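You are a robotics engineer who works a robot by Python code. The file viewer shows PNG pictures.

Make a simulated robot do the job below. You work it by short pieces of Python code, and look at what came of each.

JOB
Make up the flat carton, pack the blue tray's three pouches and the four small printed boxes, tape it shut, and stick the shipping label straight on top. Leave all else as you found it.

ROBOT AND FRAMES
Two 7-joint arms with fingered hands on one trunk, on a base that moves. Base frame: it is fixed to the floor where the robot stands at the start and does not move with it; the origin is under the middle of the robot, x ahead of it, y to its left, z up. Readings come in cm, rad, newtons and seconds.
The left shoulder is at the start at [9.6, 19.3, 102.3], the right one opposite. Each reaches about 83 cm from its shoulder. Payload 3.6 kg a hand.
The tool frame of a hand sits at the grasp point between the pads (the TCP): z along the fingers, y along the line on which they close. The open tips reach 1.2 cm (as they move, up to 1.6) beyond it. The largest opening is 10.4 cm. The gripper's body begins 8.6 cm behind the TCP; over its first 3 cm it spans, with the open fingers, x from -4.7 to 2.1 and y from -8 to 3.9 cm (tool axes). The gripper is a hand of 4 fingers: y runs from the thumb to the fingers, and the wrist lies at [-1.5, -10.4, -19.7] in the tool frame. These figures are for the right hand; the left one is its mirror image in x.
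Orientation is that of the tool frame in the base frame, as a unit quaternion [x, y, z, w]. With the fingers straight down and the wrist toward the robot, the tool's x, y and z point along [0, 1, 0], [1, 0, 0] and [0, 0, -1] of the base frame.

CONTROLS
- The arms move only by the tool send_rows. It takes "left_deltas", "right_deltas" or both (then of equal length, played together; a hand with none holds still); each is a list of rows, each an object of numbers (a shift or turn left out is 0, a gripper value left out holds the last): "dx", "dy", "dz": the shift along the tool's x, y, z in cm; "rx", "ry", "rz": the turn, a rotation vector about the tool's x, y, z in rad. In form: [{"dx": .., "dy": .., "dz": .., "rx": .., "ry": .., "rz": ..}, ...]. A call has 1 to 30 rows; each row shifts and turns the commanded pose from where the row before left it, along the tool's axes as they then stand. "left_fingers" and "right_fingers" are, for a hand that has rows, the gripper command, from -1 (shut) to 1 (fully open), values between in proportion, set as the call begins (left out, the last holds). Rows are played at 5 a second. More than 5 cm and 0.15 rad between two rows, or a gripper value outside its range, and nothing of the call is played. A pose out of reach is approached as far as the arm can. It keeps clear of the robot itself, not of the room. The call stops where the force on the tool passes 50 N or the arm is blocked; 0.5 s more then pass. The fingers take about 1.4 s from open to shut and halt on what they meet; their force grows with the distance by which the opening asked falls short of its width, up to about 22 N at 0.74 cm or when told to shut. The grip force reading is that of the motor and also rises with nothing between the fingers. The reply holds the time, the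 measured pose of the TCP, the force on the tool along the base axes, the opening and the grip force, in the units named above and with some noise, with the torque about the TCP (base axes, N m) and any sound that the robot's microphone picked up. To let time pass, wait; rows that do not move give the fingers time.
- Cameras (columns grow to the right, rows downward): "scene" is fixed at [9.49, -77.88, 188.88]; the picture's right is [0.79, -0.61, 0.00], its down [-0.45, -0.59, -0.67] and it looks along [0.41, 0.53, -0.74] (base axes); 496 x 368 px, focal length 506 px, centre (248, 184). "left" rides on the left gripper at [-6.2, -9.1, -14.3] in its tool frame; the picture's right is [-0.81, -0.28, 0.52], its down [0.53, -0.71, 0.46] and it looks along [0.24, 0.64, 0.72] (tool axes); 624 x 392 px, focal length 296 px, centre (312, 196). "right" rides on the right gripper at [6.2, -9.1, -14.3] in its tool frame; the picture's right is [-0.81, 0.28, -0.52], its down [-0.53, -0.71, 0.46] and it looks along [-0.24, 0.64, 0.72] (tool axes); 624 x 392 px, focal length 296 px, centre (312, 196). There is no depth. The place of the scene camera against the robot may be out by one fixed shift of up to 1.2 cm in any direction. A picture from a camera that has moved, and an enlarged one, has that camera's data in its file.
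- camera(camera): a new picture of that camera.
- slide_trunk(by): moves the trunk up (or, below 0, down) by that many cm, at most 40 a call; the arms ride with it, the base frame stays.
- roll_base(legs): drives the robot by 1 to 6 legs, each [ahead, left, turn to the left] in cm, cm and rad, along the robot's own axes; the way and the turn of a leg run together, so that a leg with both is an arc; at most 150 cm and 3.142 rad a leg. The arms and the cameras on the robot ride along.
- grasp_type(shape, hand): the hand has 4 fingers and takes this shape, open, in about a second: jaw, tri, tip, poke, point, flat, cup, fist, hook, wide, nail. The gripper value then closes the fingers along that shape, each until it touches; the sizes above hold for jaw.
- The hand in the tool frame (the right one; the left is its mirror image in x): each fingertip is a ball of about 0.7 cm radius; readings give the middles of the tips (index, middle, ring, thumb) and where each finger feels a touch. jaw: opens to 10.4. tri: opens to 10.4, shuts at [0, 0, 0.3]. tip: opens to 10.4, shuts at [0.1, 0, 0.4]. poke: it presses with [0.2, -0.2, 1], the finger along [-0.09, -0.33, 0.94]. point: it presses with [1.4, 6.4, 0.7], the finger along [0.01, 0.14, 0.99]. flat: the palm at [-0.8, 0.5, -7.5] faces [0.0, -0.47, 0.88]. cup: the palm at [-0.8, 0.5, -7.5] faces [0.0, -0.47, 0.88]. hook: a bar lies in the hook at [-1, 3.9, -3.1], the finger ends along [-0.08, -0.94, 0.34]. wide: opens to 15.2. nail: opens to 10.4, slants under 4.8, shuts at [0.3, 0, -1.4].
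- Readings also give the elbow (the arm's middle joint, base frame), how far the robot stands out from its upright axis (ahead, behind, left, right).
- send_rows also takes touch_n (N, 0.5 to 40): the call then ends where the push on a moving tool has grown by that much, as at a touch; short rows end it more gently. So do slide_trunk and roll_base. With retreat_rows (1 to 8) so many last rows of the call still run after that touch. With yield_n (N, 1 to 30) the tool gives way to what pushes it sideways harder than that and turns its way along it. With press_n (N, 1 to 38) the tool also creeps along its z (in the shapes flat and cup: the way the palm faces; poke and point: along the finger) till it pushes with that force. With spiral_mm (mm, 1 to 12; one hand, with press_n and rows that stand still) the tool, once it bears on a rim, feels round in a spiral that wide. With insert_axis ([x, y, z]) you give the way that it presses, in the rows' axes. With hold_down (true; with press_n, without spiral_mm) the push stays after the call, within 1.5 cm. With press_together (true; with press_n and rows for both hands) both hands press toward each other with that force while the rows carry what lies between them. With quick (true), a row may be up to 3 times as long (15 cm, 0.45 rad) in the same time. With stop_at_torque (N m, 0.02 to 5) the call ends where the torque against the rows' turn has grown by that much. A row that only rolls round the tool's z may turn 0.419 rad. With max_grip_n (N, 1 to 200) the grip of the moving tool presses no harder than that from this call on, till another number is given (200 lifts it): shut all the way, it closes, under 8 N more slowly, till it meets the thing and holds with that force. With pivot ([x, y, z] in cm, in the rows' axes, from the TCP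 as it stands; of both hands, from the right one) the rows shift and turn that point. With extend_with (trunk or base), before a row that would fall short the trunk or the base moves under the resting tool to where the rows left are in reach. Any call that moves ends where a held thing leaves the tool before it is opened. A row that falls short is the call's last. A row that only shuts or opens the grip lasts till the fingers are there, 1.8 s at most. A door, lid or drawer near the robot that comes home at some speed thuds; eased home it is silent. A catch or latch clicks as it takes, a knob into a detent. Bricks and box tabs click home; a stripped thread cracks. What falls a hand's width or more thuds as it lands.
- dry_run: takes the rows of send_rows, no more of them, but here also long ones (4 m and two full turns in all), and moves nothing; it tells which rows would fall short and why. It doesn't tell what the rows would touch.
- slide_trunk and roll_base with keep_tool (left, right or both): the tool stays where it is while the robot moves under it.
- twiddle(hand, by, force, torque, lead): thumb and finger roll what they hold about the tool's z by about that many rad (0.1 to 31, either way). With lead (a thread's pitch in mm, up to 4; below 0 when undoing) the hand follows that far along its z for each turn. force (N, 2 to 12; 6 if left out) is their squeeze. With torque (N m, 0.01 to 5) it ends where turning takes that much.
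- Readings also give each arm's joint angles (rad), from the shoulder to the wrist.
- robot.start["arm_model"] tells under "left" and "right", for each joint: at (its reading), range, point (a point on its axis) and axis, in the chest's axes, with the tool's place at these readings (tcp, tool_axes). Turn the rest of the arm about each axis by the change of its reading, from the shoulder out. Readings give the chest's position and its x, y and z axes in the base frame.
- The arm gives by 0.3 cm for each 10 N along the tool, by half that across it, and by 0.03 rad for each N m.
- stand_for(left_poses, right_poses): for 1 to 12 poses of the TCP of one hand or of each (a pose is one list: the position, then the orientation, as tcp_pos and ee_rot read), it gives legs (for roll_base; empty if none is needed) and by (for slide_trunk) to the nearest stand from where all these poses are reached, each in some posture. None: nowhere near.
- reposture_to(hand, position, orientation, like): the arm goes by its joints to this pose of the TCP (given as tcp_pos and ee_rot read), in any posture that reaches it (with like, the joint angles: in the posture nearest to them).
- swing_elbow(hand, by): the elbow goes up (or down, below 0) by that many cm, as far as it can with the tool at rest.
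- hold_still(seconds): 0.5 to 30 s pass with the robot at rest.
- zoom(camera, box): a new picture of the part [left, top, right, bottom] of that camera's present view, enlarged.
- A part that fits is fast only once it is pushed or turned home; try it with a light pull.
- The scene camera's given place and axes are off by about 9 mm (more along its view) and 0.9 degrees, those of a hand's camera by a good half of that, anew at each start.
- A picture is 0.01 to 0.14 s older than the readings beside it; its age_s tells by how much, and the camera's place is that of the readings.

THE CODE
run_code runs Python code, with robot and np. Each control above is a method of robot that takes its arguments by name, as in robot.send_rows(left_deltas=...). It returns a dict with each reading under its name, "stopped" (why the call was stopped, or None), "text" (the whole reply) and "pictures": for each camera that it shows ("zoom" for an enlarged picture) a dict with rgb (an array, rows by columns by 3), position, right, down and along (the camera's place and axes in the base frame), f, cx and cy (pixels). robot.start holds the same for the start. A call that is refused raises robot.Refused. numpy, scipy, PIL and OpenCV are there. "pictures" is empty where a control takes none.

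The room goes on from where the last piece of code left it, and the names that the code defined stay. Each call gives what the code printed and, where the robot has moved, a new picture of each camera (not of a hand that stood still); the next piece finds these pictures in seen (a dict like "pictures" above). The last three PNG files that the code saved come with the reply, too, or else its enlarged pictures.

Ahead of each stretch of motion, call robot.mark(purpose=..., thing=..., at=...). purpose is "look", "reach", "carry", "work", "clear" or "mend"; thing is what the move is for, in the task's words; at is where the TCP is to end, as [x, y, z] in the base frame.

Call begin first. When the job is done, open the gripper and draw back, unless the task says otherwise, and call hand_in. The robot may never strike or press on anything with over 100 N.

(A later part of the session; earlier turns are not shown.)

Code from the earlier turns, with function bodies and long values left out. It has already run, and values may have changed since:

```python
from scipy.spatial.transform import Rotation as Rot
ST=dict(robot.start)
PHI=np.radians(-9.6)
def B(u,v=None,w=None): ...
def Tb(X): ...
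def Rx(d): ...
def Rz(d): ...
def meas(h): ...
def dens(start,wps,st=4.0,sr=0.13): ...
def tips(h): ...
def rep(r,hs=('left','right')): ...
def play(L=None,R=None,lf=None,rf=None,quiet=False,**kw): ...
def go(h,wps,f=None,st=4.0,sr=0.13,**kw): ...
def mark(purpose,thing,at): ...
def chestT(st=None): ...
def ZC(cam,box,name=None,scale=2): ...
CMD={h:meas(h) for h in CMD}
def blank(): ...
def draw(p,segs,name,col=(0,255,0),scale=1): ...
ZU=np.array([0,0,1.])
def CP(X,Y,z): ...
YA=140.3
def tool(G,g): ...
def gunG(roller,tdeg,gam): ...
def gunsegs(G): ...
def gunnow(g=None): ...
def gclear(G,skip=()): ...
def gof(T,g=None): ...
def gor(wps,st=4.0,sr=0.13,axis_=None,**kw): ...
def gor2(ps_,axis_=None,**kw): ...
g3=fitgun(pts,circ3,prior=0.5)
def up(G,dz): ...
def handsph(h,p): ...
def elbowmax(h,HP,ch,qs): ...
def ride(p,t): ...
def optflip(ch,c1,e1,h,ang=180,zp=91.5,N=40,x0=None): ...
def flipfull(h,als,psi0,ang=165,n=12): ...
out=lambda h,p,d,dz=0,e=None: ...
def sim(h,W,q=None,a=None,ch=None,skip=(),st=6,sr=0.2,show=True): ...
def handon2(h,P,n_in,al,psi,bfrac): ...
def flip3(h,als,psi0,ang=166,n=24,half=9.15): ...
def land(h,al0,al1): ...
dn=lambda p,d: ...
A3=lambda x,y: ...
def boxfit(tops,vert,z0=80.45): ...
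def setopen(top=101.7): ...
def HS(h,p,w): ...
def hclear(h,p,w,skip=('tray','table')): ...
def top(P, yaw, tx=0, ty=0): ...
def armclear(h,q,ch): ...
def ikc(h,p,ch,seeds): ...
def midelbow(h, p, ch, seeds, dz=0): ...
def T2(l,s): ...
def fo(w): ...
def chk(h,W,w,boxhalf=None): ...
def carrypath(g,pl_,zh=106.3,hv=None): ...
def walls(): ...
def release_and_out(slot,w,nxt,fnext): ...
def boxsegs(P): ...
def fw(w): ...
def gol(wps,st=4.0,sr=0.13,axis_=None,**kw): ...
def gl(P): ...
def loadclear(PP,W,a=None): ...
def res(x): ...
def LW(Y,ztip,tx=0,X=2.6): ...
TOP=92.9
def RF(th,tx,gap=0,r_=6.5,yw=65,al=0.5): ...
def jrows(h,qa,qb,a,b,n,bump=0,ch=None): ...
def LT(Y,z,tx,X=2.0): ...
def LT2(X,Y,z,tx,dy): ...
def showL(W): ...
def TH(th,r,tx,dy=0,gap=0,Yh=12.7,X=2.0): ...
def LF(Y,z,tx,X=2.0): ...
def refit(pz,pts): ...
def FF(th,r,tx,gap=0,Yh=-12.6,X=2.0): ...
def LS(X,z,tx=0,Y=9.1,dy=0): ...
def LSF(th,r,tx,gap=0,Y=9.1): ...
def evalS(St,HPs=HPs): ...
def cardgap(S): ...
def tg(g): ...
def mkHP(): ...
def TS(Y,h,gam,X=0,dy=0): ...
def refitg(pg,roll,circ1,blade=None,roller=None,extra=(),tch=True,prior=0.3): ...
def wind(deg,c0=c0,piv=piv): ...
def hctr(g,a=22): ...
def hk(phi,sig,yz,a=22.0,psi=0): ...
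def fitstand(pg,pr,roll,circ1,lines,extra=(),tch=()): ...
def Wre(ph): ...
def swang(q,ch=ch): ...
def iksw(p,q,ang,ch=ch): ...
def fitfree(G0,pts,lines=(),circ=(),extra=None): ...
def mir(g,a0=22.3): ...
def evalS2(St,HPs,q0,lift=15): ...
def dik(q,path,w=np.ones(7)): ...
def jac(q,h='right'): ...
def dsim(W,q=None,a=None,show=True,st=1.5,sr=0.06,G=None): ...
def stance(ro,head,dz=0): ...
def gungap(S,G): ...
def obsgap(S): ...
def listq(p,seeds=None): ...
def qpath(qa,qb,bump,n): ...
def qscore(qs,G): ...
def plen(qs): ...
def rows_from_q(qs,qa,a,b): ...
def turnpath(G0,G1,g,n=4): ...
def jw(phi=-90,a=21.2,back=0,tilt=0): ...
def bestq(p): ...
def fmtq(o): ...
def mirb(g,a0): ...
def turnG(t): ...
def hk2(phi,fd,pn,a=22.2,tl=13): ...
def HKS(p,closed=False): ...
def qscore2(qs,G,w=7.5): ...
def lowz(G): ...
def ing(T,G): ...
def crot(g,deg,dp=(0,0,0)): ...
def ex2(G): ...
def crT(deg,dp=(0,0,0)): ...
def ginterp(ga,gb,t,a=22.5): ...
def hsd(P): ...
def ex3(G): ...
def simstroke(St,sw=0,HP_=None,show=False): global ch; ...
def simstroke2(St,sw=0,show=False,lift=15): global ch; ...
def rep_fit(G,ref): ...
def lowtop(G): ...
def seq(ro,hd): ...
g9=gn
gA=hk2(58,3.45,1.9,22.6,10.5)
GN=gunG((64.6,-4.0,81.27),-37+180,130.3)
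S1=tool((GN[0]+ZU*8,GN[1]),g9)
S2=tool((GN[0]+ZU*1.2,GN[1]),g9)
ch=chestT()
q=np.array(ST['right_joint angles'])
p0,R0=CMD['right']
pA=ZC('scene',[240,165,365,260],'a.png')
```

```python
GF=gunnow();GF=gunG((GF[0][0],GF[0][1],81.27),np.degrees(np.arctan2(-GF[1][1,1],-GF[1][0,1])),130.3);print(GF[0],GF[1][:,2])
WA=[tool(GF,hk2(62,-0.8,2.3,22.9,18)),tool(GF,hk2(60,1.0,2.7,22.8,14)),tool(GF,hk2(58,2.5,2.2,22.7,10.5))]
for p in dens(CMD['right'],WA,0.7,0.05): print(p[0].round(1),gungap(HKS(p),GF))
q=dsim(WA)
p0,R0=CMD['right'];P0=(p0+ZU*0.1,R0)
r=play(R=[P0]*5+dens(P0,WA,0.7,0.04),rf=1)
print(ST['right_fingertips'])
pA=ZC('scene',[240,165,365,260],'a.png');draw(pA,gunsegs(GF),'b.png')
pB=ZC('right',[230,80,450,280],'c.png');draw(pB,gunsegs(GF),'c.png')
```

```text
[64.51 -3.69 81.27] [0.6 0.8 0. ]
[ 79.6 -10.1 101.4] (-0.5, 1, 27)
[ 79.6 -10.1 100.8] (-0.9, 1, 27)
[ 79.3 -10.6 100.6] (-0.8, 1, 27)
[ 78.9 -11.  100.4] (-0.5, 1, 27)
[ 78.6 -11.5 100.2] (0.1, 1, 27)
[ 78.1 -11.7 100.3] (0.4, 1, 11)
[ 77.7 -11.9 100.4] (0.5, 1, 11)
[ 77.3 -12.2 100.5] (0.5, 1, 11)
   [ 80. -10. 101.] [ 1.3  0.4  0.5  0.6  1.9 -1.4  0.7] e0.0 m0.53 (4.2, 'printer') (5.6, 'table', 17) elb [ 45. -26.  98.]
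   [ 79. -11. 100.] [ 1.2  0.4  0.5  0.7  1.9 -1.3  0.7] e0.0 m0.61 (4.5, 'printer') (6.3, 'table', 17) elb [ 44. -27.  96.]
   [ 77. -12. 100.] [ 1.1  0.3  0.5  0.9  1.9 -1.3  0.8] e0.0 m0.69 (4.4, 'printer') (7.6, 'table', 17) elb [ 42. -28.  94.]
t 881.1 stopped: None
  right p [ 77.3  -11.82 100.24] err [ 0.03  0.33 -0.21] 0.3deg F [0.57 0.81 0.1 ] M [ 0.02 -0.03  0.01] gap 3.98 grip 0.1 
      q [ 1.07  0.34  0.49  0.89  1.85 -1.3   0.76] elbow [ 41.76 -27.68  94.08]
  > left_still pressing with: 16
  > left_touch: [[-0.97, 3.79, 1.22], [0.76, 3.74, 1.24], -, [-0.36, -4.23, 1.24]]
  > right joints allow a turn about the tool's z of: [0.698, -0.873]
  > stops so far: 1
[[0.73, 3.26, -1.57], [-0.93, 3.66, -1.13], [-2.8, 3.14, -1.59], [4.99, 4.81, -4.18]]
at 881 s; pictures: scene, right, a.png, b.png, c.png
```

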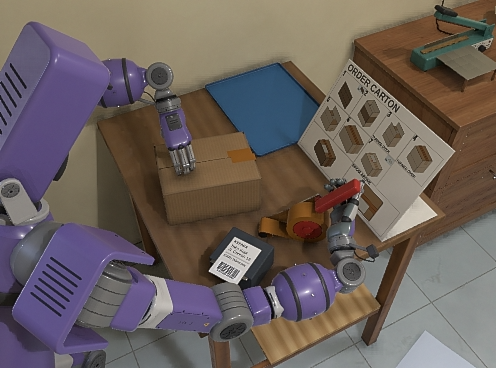

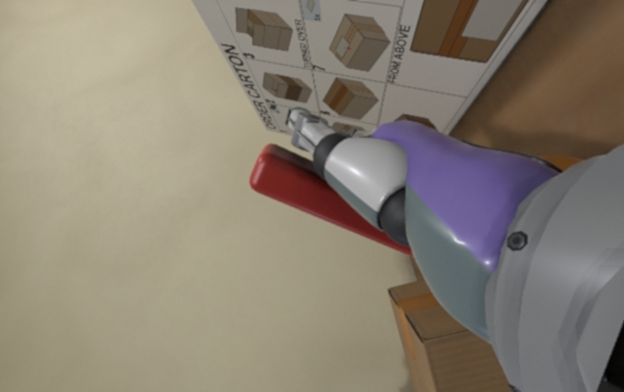

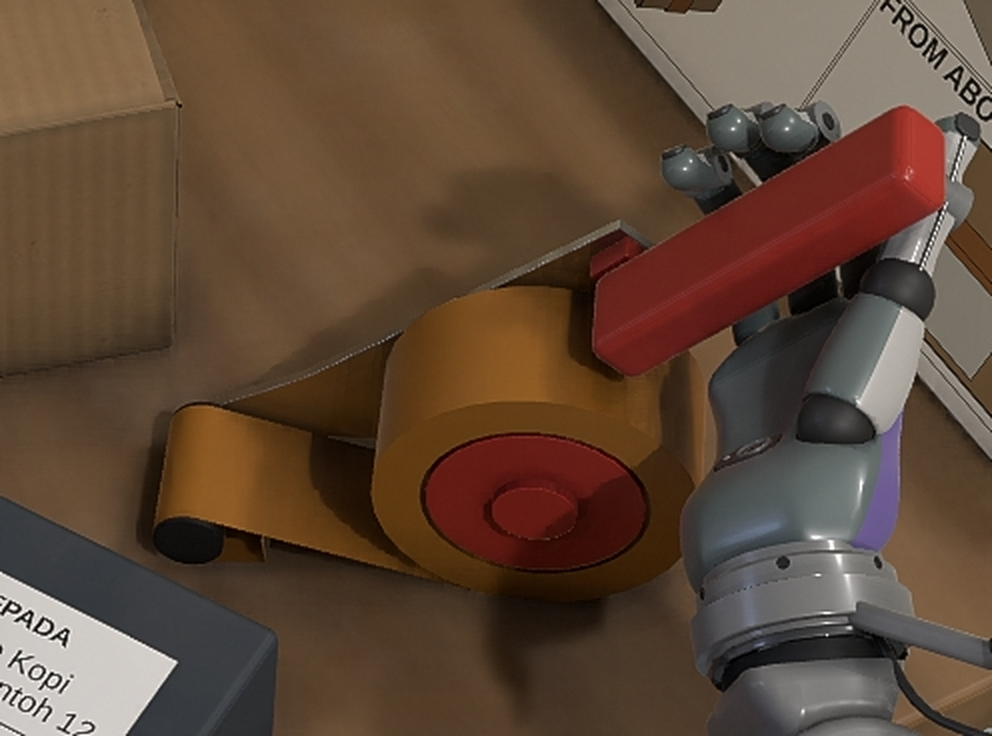

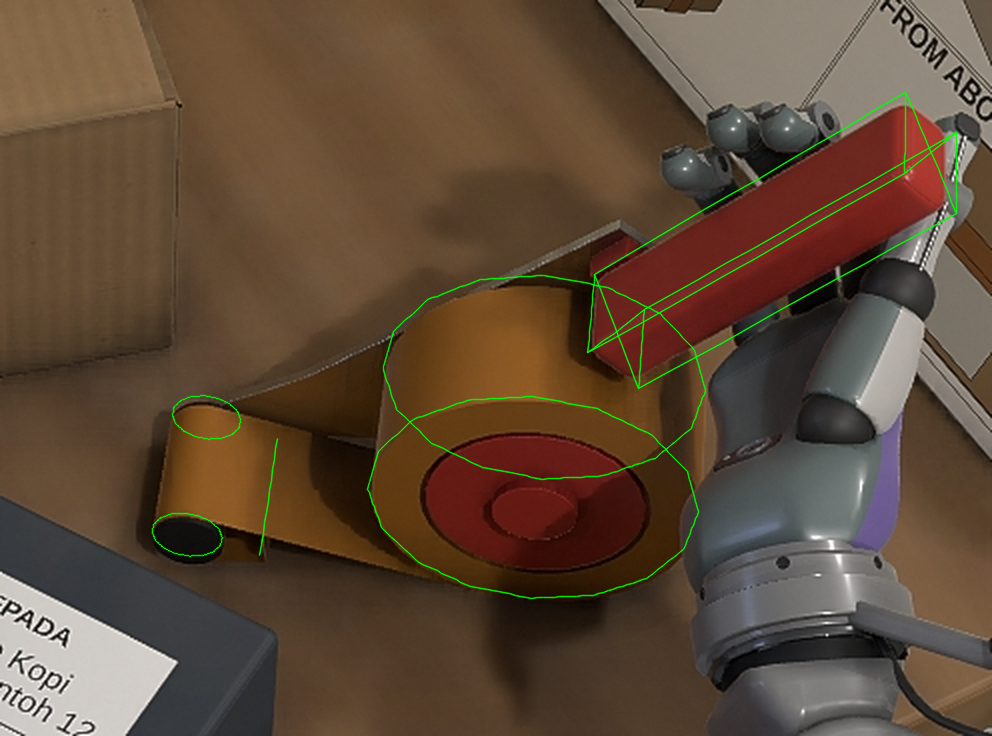

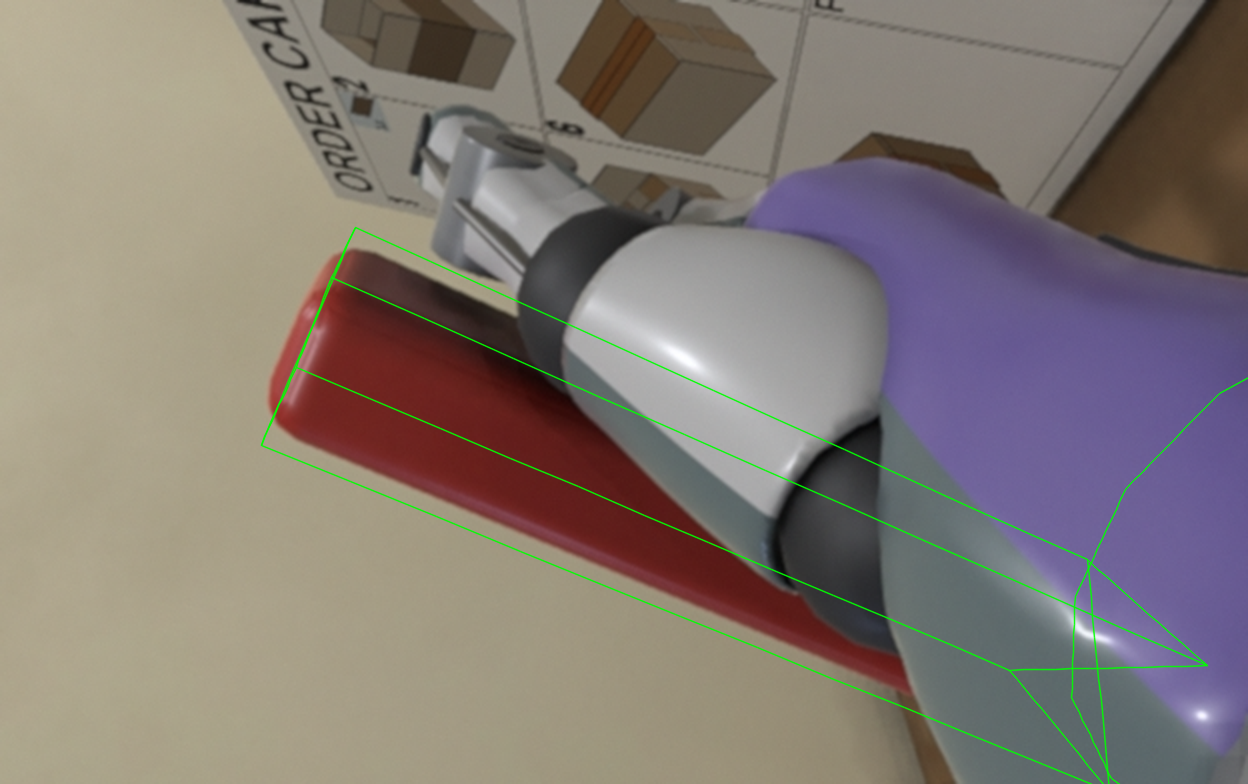

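```python
CMD['right']=meas('right');ch=chestT();q=np.array(ST['right_joint angles']);print(swang(q,ch))
gA=hk2(58,3.45,1.93,22.6,10.5);gc=crot(gA,12)
g3s=(g3[0]+np.array([hctr(g3,22.5)[0]-hctr(gc,22.5)[0],0,0]),g3[1])
WS=[tool(GF,ginterp(gc,g3s,t)) for t in(1/3,2/3,1)]
q=dsim([tool(GF,gA),tool(GF,gc)]+WS+[(WS[-1][0]+[0,0,5],WS[-1][1]),tool(gunG(CP(-11,-20,TOP-3),YA-22,120),g3),tool(gunG(CP(0,-15.5,TOP-5),YA,113),g3)]);blank()
```

```text
1.0089953714655002
   [ 76. -13. 101.] [ 1.   0.3  0.5  1.   1.9 -1.3  0.8] e0.0 m0.71 (4.5, 'printer') (8.8, 'table', 17) elb [ 41. -28.  93.]
   [ 78. -12. 100.] [ 0.9  0.3  0.4  1.2  1.7 -1.1  1. ] e0.0 m0.73 (4.1, 'printer') (9.3, 'table', 17) elb [ 39. -29.  92.]
   [ 79. -11. 100.] [ 0.9  0.3  0.4  1.4  1.4 -0.9  1.3] e0.0 m0.72 (3.5, 'printer') (10.2, 'printer', 16) elb [ 37. -29.  90.]
   [ 80. -11.  99.] [ 0.8  0.3  0.3  1.6  1.1 -0.7  1.7] e0.0 m0.70 (3.1, 'printer') (9.3, 'printer', 17) elb [ 36. -28.  90.]
   [ 81. -11.  99.] [ 0.9  0.2  0.3  1.6  0.6 -0.8  2. ] e0.0 m0.60 (2.0, 'label') (9.1, 'printer', 17) elb [ 36. -25.  89.]
   [ 81. -11. 104.] [ 0.9  0.2  0.3  1.7  0.6 -0.9  2.1] e0.0 m0.60 (2.7, 'label') (10.2, 'printer', 17) elb [ 38. -25.  91.]
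   [ 87.  -6. 110.] [ 1.2  0.2  0.2  1.4  0.4 -0.8  2. ] e0.0 m0.62 (3.9, 'label') (14.2, 'printer', 17) elb [ 43. -22.  96.]
   [ 84.  12. 110.] [ 1.4  0.1 -0.1  1.   0.9 -0.6  1.5] e0.0 m0.55 (4.3, 'label') (12.9, 'carton', 17) elb [ 46. -17. 100.]
at 881 s; pictures: x.png
```

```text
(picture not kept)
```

```python
mark('reach','tape gun',WS[-1][0])
W=[tool(GF,hk2(58,2.75,1.98,22.6,10.5)),tool(GF,gA)]
r=go('right',W,st=0.35,sr=0.03)
print(ST['right_fingertips']);print(((tips('right')-GF[0])@GF[1]).round(2))
pA=ZC('scene',[240,165,365,260],'a.png');draw(pA,gunsegs(GF),'a.png')
pB=ZC('right',[230,80,450,280],'c.png');draw(pB,gunsegs(GF),'c.png')
```

```text
t 882.6 stopped: None
  right p [ 76.5  -12.83 100.79] err [ 0.   -0.1   0.16] 0.3deg F [ 0.72 -0.08  0.8 ] M [-0.   -0.04  0.03] gap 3.98 grip 0.0 
      q [ 1.03  0.34  0.51  0.97  1.86 -1.31  0.81] elbow [ 40.8  -28.02  93.39]
  > left_still pressing with: 16
  > left_touch: [[-1.02, 3.75, 1.21], [0.7, 3.71, 1.15], -, [-0.39, -4.24, 1.16]]
  > right_touch: [[0.75, 3.08, -2.23], -, [-3.19, 4.86, -4.65], -]
  > right joints allow a turn about the tool's z of: [0.698, -1.047]
  > stops so far: 1
[[0.78, 3.32, -1.67], [-0.93, 3.66, -1.13], [-2.8, 3.14, -1.59], [4.99, 4.81, -4.18]]
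[[24.81  2.14  1.84]
 [23.18  1.54  2.41]
 [21.33  1.31  1.72]
 [28.41  5.78  1.8 ]]
at 883 s; pictures: scene, right, a.png, c.png
```

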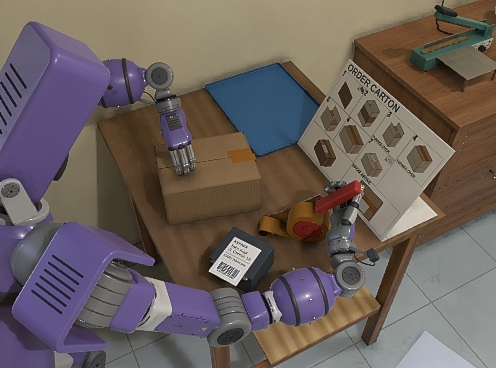

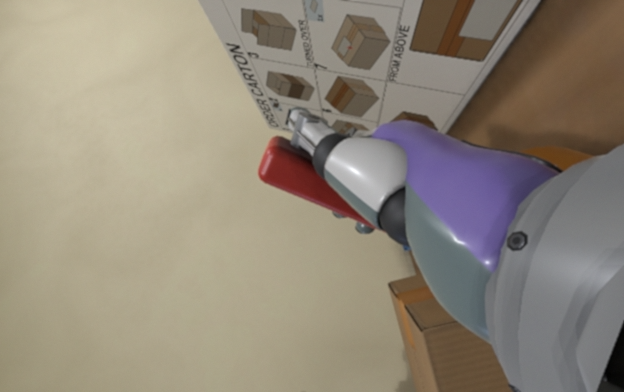

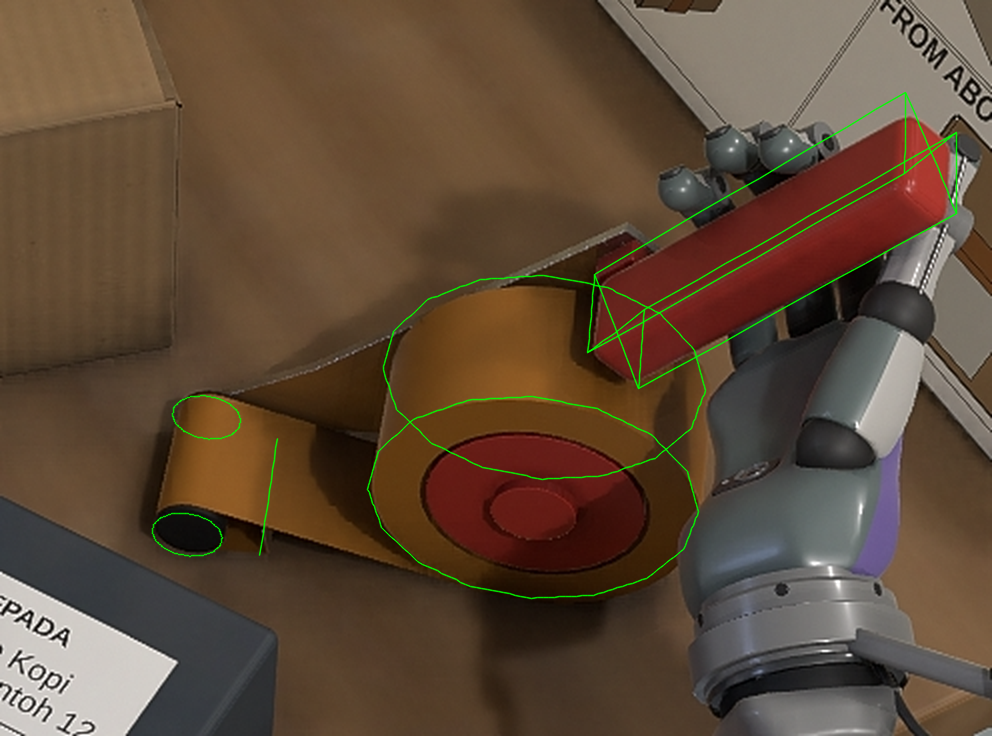

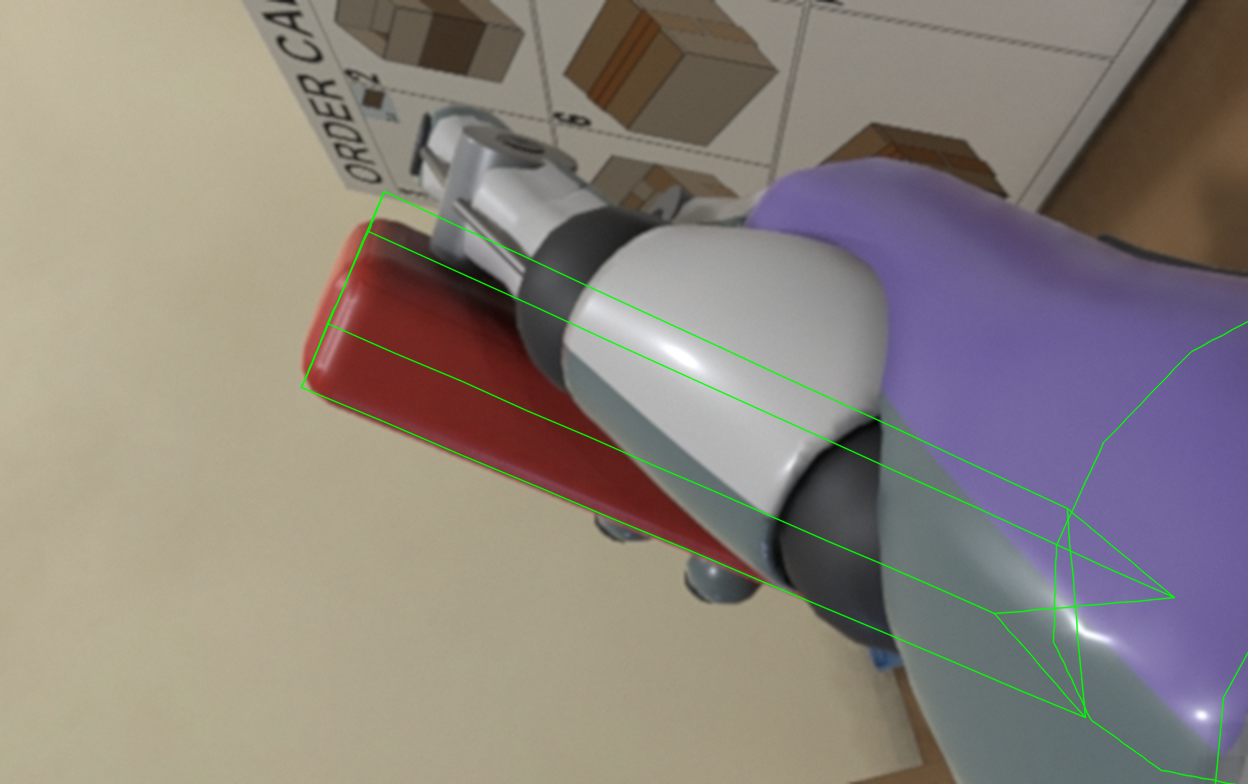

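```python
r=play(R=[tool(GF,crot(gA,6)),tool(GF,gc),tool(GF,gc)],rf=0.5,quiet=True)
print(ST['right_fingertips'],ST['right_touch'],ST['right_finger_gap'],ST['right_grasp_force'],Tb(ST['right_moment']))
ps_=dens(CMD['right'],[WS[0]],1.0,0.08)
r=play(R=ps_+[ps_[-1]],rf=0.0)
print(ST['right_fingertips'])
pA=ZC('scene',[240,165,365,260],'a.png');draw(pA,gunsegs(GF),'b.png')
pB=ZC('right',[230,80,450,280],'c.png')
```

```text
[[0.75, 2.24, -2.26], [-1.11, 1.91, -2.11], [-2.66, 1.75, -2.46], [4.88, 4.8, -4.19]] [[0.82, 1.76, -2.6], [-0.91, 1.96, -2.74], [-2.7, 2.31, -3.04], [2.93, 0.4, -6.18]] 2.9 3.3 [ 0.16  0.04 -0.06]
t 885.1 stopped: None
  right p [ 78.87 -11.11  99.96] err [ 0.01 -0.07 -0.03] 0.6deg F [1.25 0.41 2.2 ] M [ 0.29  0.02 -0.05] gap 2.45 grip 15.1 
      q [ 0.85  0.33  0.38  1.42  1.47 -0.84  1.31] elbow [ 36.89 -29.17  90.2 ]
  > left_still pressing with: 16
  > left_touch: [[-0.99, 4.17, 1.28], [0.7, 3.53, 1.18], -, [-0.42, -4.37, 1.13]]
  > right_touch: [[0.72, 1.32, -2.91], [-0.86, 1.25, -2.86], [-2.76, 1.51, -3.32], [3.0, 0.38, -6.26]]
  > right joints allow a turn about the tool's z of: [1.222, -1.571]
  > stops so far: 1
[[0.62, 1.63, -2.5], [-1.03, 1.22, -2.49], [-2.72, 0.86, -2.99], [5.13, 4.68, -4.24]]
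at 885 s; pictures: scene, right, a.png, b.png, c.png
```

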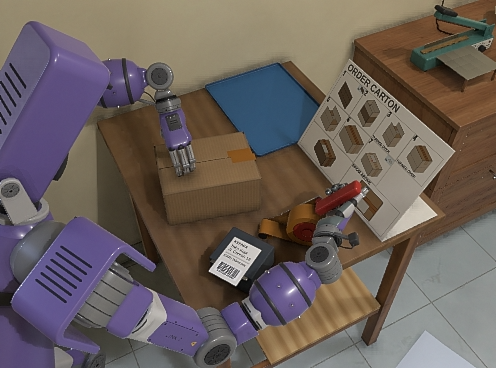

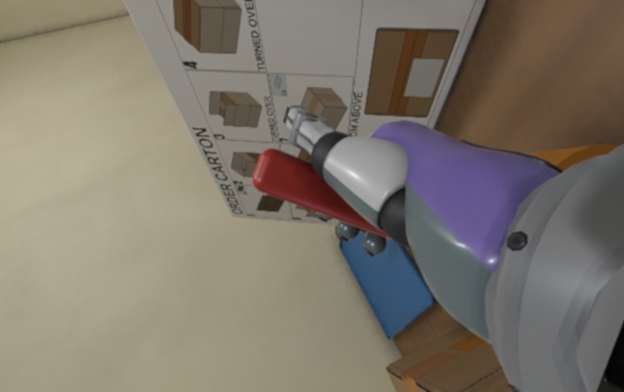

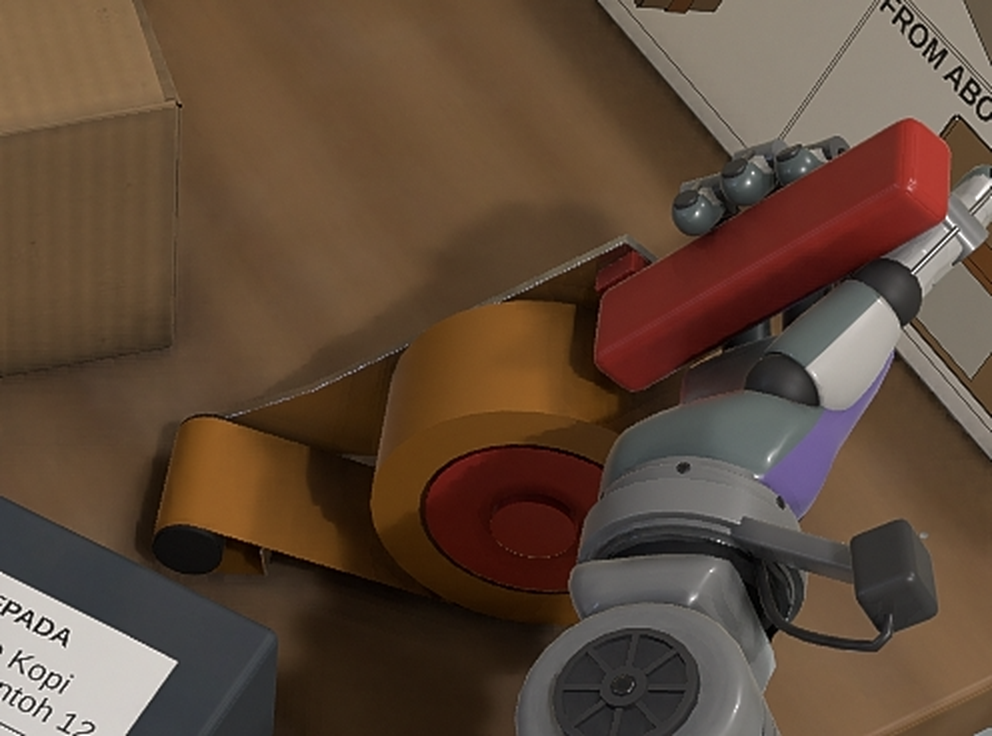

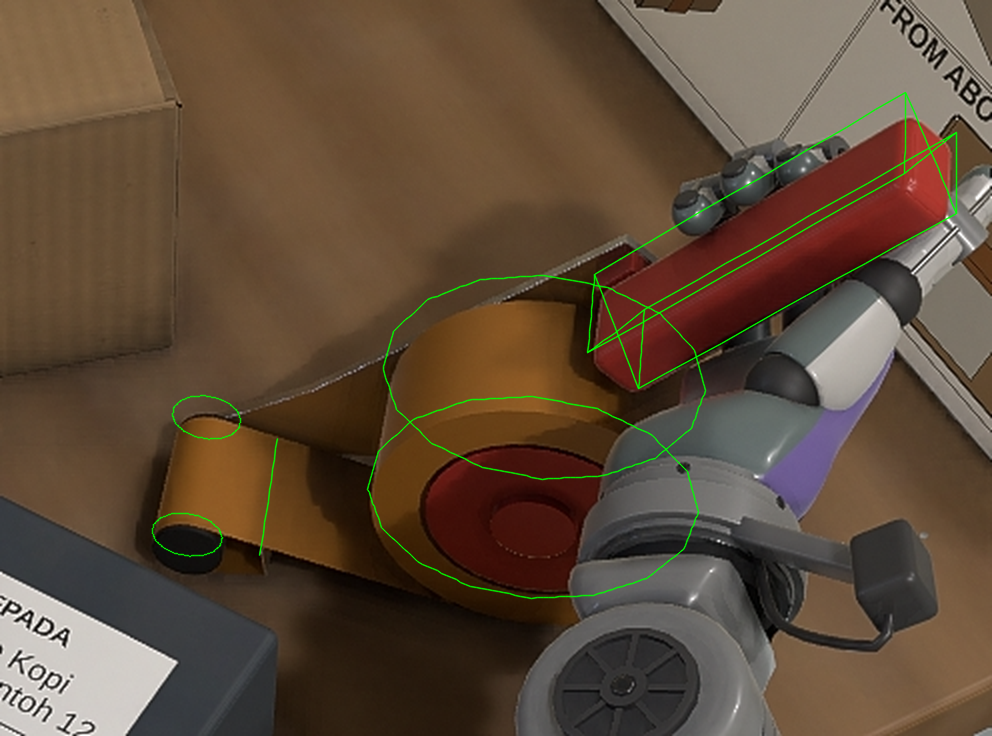

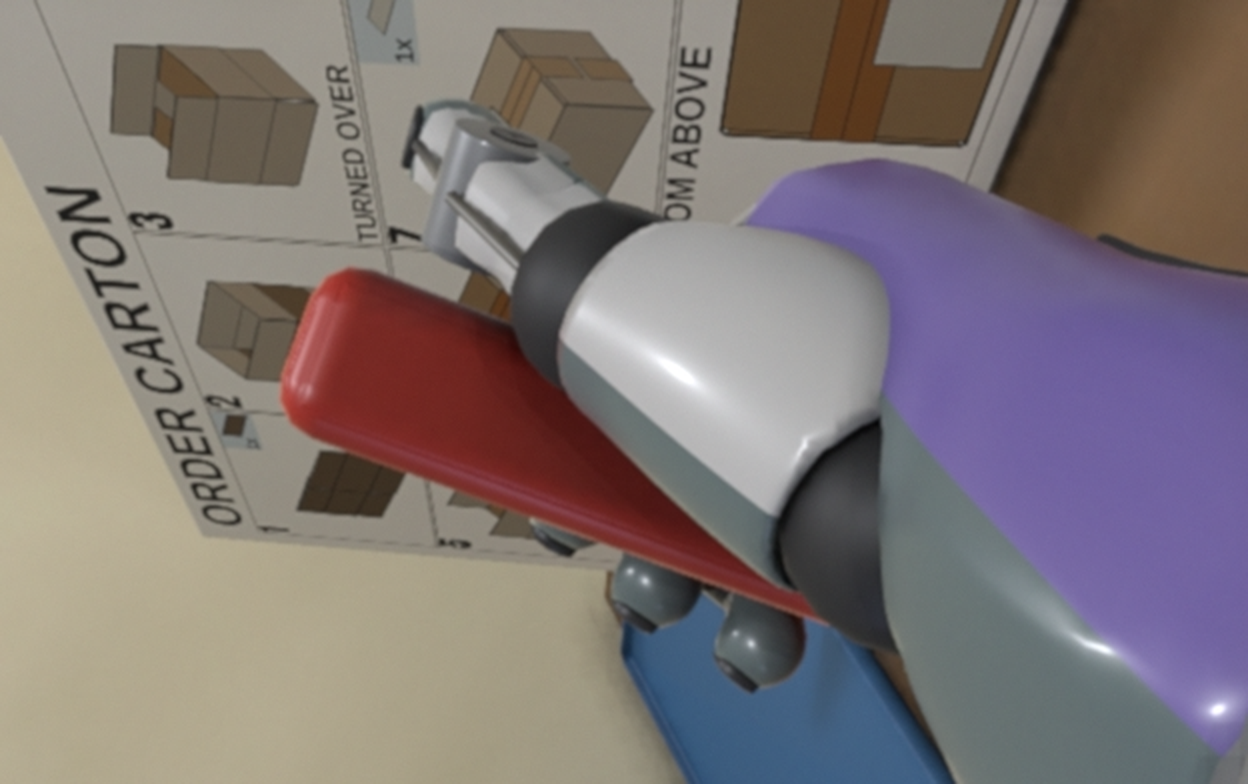

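```python
circ=[(pA,[(371,500),(390,450),(440,420),(510,410),(580,418),(400,565),(470,610),(540,624)],(10.5,5.95,-2.55,5.4)),(pA,[(390,375),(420,335),(480,305),(540,300)],(10.5,5.95,2.55,5.4)),(pA,[(153,548),(185,525),(223,552),(190,573)],(0,0,-2.55,1.2)),(pA,[(205,414)],(0,0,2.55,1.2))]
lines=[(pA,[(610,289),(895,125)],((17,2.65,1.45),(29,2.65,1.45))),(pA,[(645,387),(935,226)],((17,4.55,-1.45),(29,4.55,-1.45))),
(pB,[(315,437),(820,620)],((17,2.55,-1.2),(29,2.55,-1.2))),(pB,[(365,270),(510,322)],((17,4.65,-1.2),(29,4.65,-1.2))),(pB,[(310,295),(283,380)],((29.2,2.55,-1.15),(29.2,4.65,-1.15)))]
pts=[(pA,np.array([188,549]),(0,0,-2.55)),(pA,np.array([911,183]),(29.0,2.7,-1.4))]
TC=[x for x in ST['right_touch'] if x]
G=fitfree(GF,pts,lines,circ,ex3);gn=rep_fit(G,g3)
def phi_(g): return np.degrees(np.arctan2(g[1][2,1],g[1][2,2]))
print('phi',phi_(gn),gn[1].round(2).tolist(),'low',lowz(G),'gun turned',np.degrees(Rot.from_matrix(GF[1].T@G[1]).as_rotvec()).round(1))
p_,R_=meas('right')
print([((R_@np.array(t)+p_-G[0])@G[1]).round(2) for t in TC]);print(((tips('right')-G[0])@G[1]).round(2))
draw(pA,gunsegs(G),'b.png')
```

```text
res [ 0.02  0.07 -0.09 -0.11  0.14 -0.09  0.13 -0.06  0.03  0.04  0.06  0.    0.12  0.07  0.02  0.04  0.05  0.14  0.13  0.03  0.01  0.06  0.05  0.2   0.26  0.32  0.02  0.08  0.02  0.04  0.04  0.13  0.43
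  0.36  0.27]
roller [-16.94 -11.98 -11.29] c axis [ 0.92 -0.4  -0.06] gam 128.5 g [24.21 -0.07  3.15] [-1.09  1.13 -5.08] vs ref [27.  -0.6 -3.3] [0.13 0.43 0.36 0.27]
phi 38.93191602341182 [[0.97, -0.13, 0.2], [0.22, 0.77, -0.6], [-0.08, 0.63, 0.78]] low [0.21 0.22] gun turned [-3.7 -1.4 -0.2]
[array([24.16,  2.85,  1.67]), array([22.65,  2.41,  1.78]), array([20.67,  2.47,  1.73]), array([25.83,  4.64, -1.7 ])]
[[24.11  2.82  2.19]
 [22.56  2.13  2.06]
 [20.86  1.78  1.58]
 [27.76  7.21  2.4 ]]
at 885 s; pictures: b.png
```

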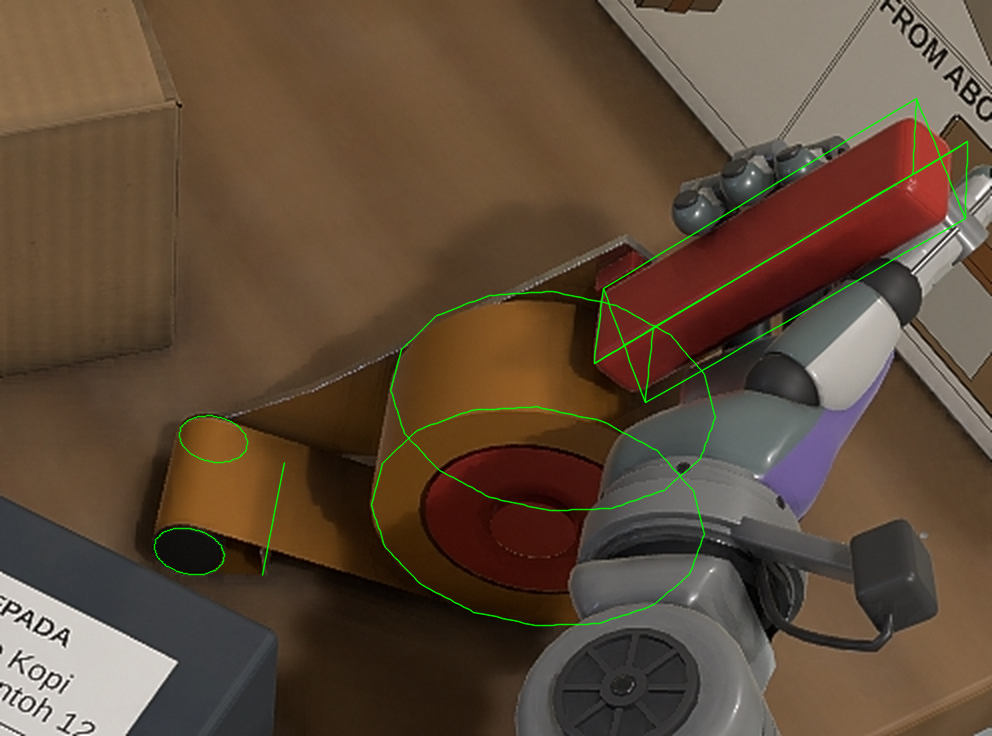

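```python
Gup=gunG((G[0][0],G[0][1],G[0][2]),np.degrees(np.arctan2(-G[1][1,1],-G[1][0,1])),130.3)
gcur=ing(CMD['right'],Gup);print(phi_(gcur),hctr(gcur,22.5))
RT=Rx(6)@g3[1];cT=np.array([hctr(gcur,22.5)[0],0.55,-5.45]);gT=(np.array([22.5,3.6,0])-RT@cT,RT);print(phi_(gT))
def gi(t):
    Ra,Rb=gcur[1],gT[1];R_=Ra@Rot.from_rotvec(t*Rot.from_matrix(Ra.T@Rb).as_rotvec()).as_matrix()
    ca=Ra.T@(np.array([22.5,3.6,0])-gcur[0]);return (np.array([22.5,3.6,0])-R_@(ca+(cT-ca)*t),R_)
W=[tool((Gup[0]+ZU*0.05,Gup[1]),gi(t)) for t in(0.3,0.6,0.8,1.0)]
q=dsim(W)
r=play(R=W[:2]+[W[1]],rf=-0.2)
print(ST['right_fingertips'])
pA=ZC('scene',[240,165,365,260],'a.png');draw(pA,gunsegs(Gup),'b.png')
pB=ZC('right',[230,80,450,280],'c.png')
```

```text
37.7667850255285 [-0.56  0.11 -6.51]
18.42532752136814
   [ 79. -11. 100.] [ 0.8  0.3  0.3  1.5  1.3 -0.8  1.5] e0.0 m0.72 (3.7, 'printer') (9.7, 'printer', 17) elb [ 36. -29.  90.]
   [ 80. -12.  99.] [ 0.8  0.3  0.3  1.6  1.1 -0.7  1.7] e0.0 m0.70 (3.5, 'printer') (9.0, 'printer', 17) elb [ 35. -29.  89.]
   [ 80. -12.  99.] [ 0.8  0.3  0.3  1.6  0.9 -0.7  1.8] e0.0 m0.66 (2.9, 'label') (8.7, 'printer', 17) elb [ 35. -28.  89.]
   [ 80. -12.  99.] [ 0.8  0.2  0.4  1.7  0.7 -0.8  2. ] e0.0 m0.61 (2.1, 'label') (8.5, 'printer', 17) elb [ 34. -27.  89.]
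t 886.2 stopped: None
  right p [ 50.73  -5.6  117.46] err [-28.98   6.27  17.99] 29.8deg F [-0.48  0.77  0.4 ] M [ 0.04 -0.12 -0.01] gap 2.26 grip 16.3 
      q [ 0.79  0.29  0.34  1.58  1.07 -0.71  1.71] elbow [ 5.36 -9.38 99.5 ]
  > left_still pressing with: 16
  > left_touch: [[-1.03, 4.06, 1.05], [0.74, 3.67, 1.26], -, [-0.4, -4.41, 1.08]]
  > right_touch: [[0.78, 1.01, -3.11], [-1.04, 0.54, -3.12], [-2.56, 0.76, -3.38], [3.02, 0.45, -6.32]]
  > right joints allow a turn about the tool's z of: [1.745, -0.524]
  > stops so far: 1
[[0.63, 1.23, -2.6], [-1.1, 0.76, -2.64], [-2.75, 0.21, -3.29], [5.22, 4.68, -4.25]]
at 886 s; pictures: scene, right, a.png, b.png, c.png
```

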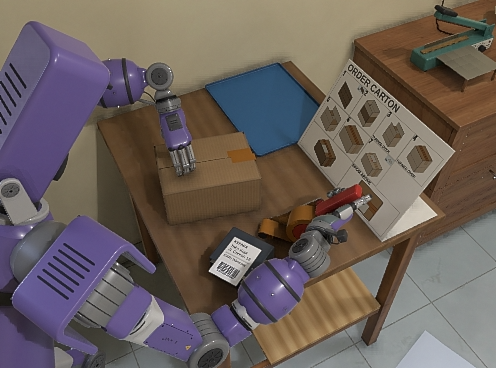

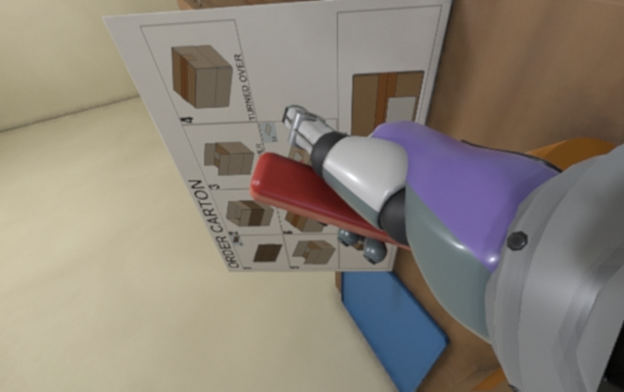

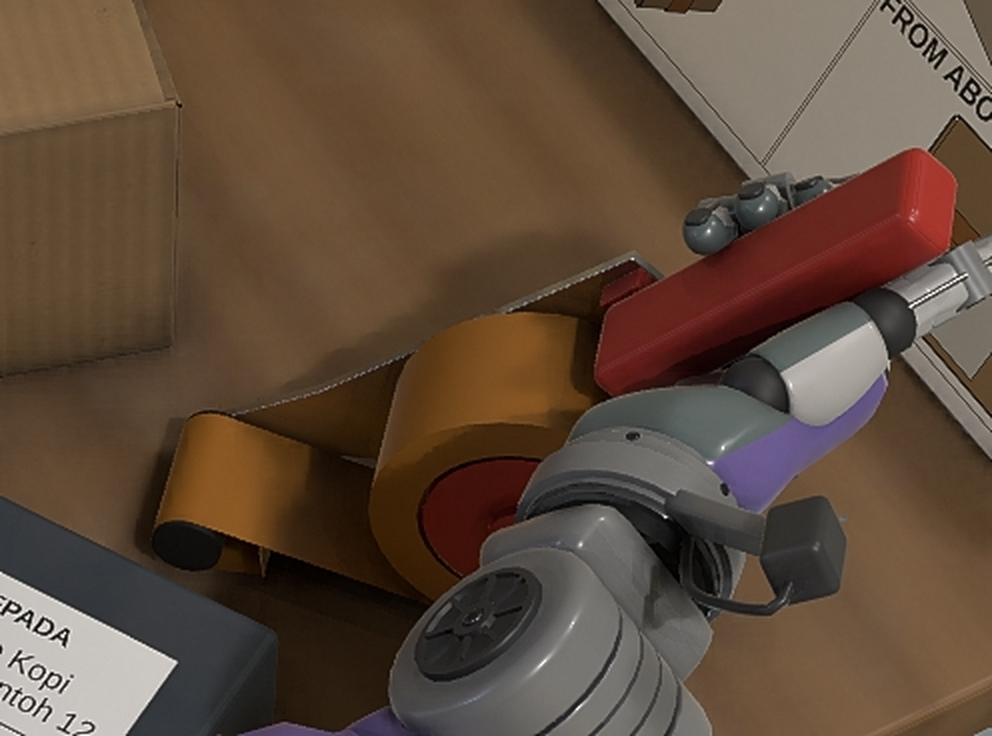

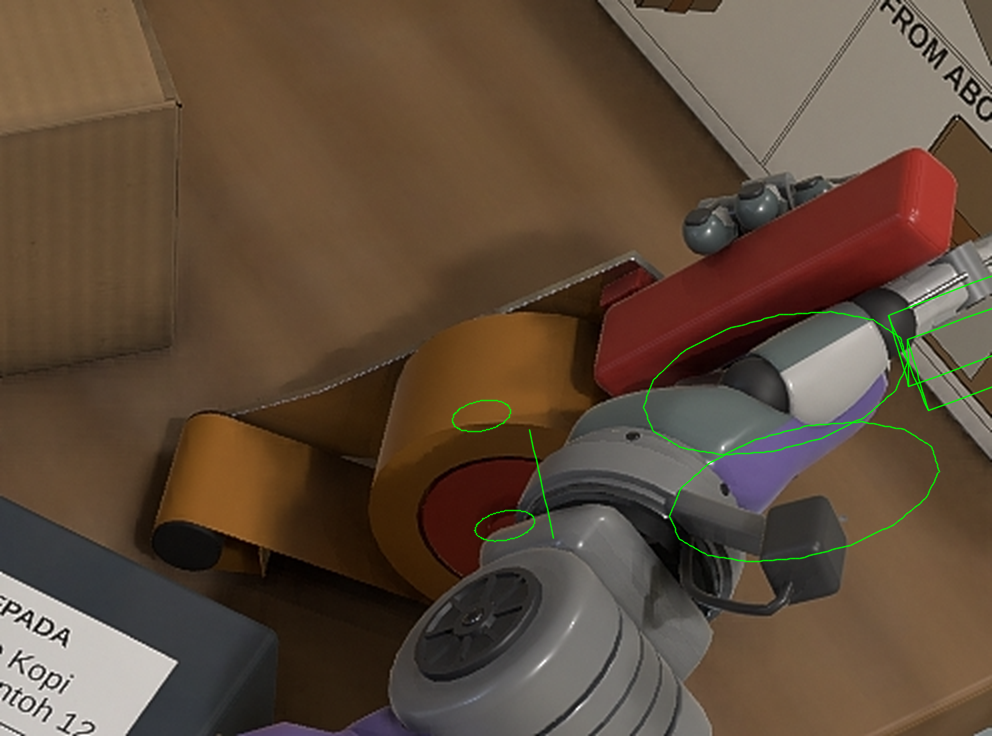

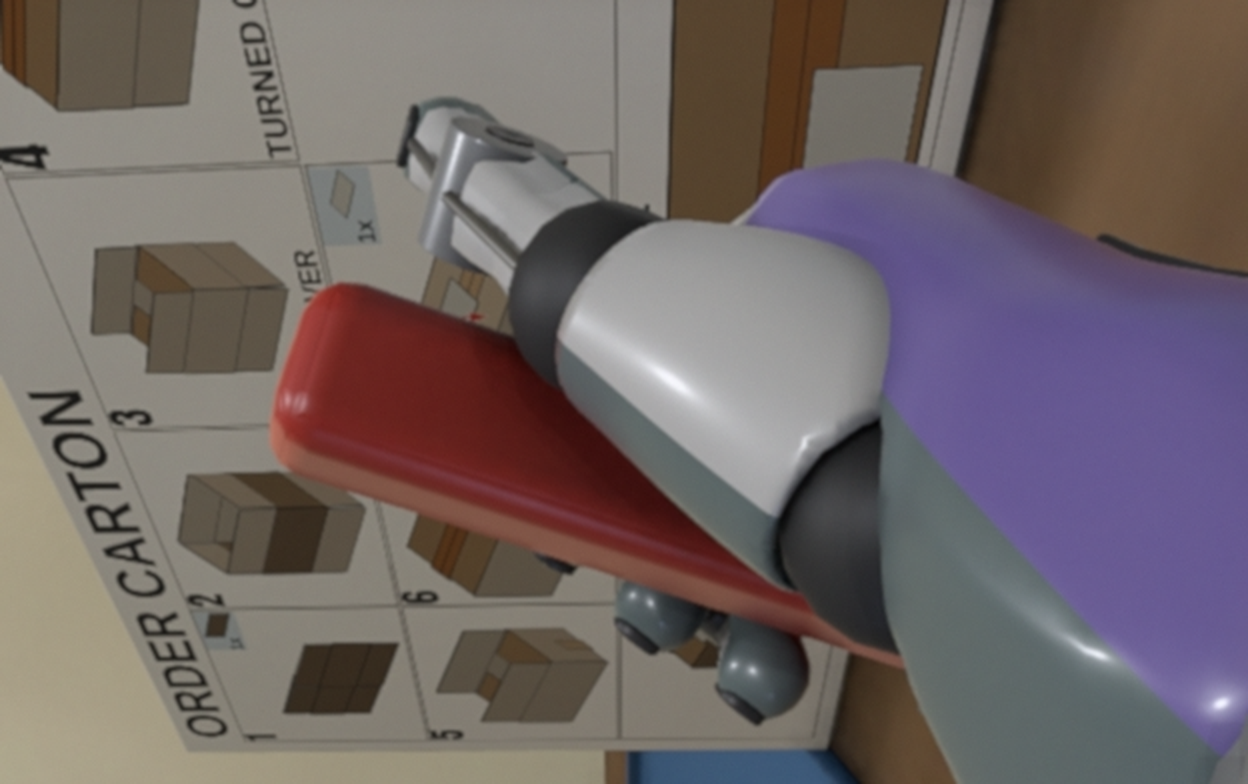

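```python
print(PHI)
Rgt=RT;RT=Rz(np.degrees(PHI));print(Tb([76.78,-26.08,99.46]),B([80.05,-12.91,99.46]))
rep(r,['right']);print(meas('left')[0])
pA=ZC('scene',[240,165,365,260],'a.png');pB=ZC('right',[230,80,450,280],'c.png');draw(pA,gunsegs(Gup),'b.png')
```

```text
-0.16755160819145562
[ 80.05 -12.91  99.46] [ 76.78 -26.08  99.46]
t 886.2 stopped: None
  right p [ 79.71 -11.92  99.53] err [ 0.01 -0.05  0.05] 0.4deg F [-0.58  0.41  0.7 ] M [ 0.08 -0.09 -0.05] gap 2.26 grip 16.3 
      q [ 0.79  0.29  0.34  1.58  1.07 -0.71  1.71] elbow [ 34.98 -28.88  89.22]
  > left_still pressing with: 16
  > left_touch: [[-1.03, 4.06, 1.05], [0.74, 3.67, 1.26], -, [-0.4, -4.41, 1.08]]
  > right_touch: [[0.78, 1.01, -3.11], [-1.04, 0.54, -3.12], [-2.56, 0.76, -3.38], [3.02, 0.45, -6.32]]
  > right joints allow a turn about the tool's z of: [1.745, -0.524]
  > stops so far: 1
[49.65 17.3  94.04]
at 886 s; pictures: a.png, c.png, b.png
```

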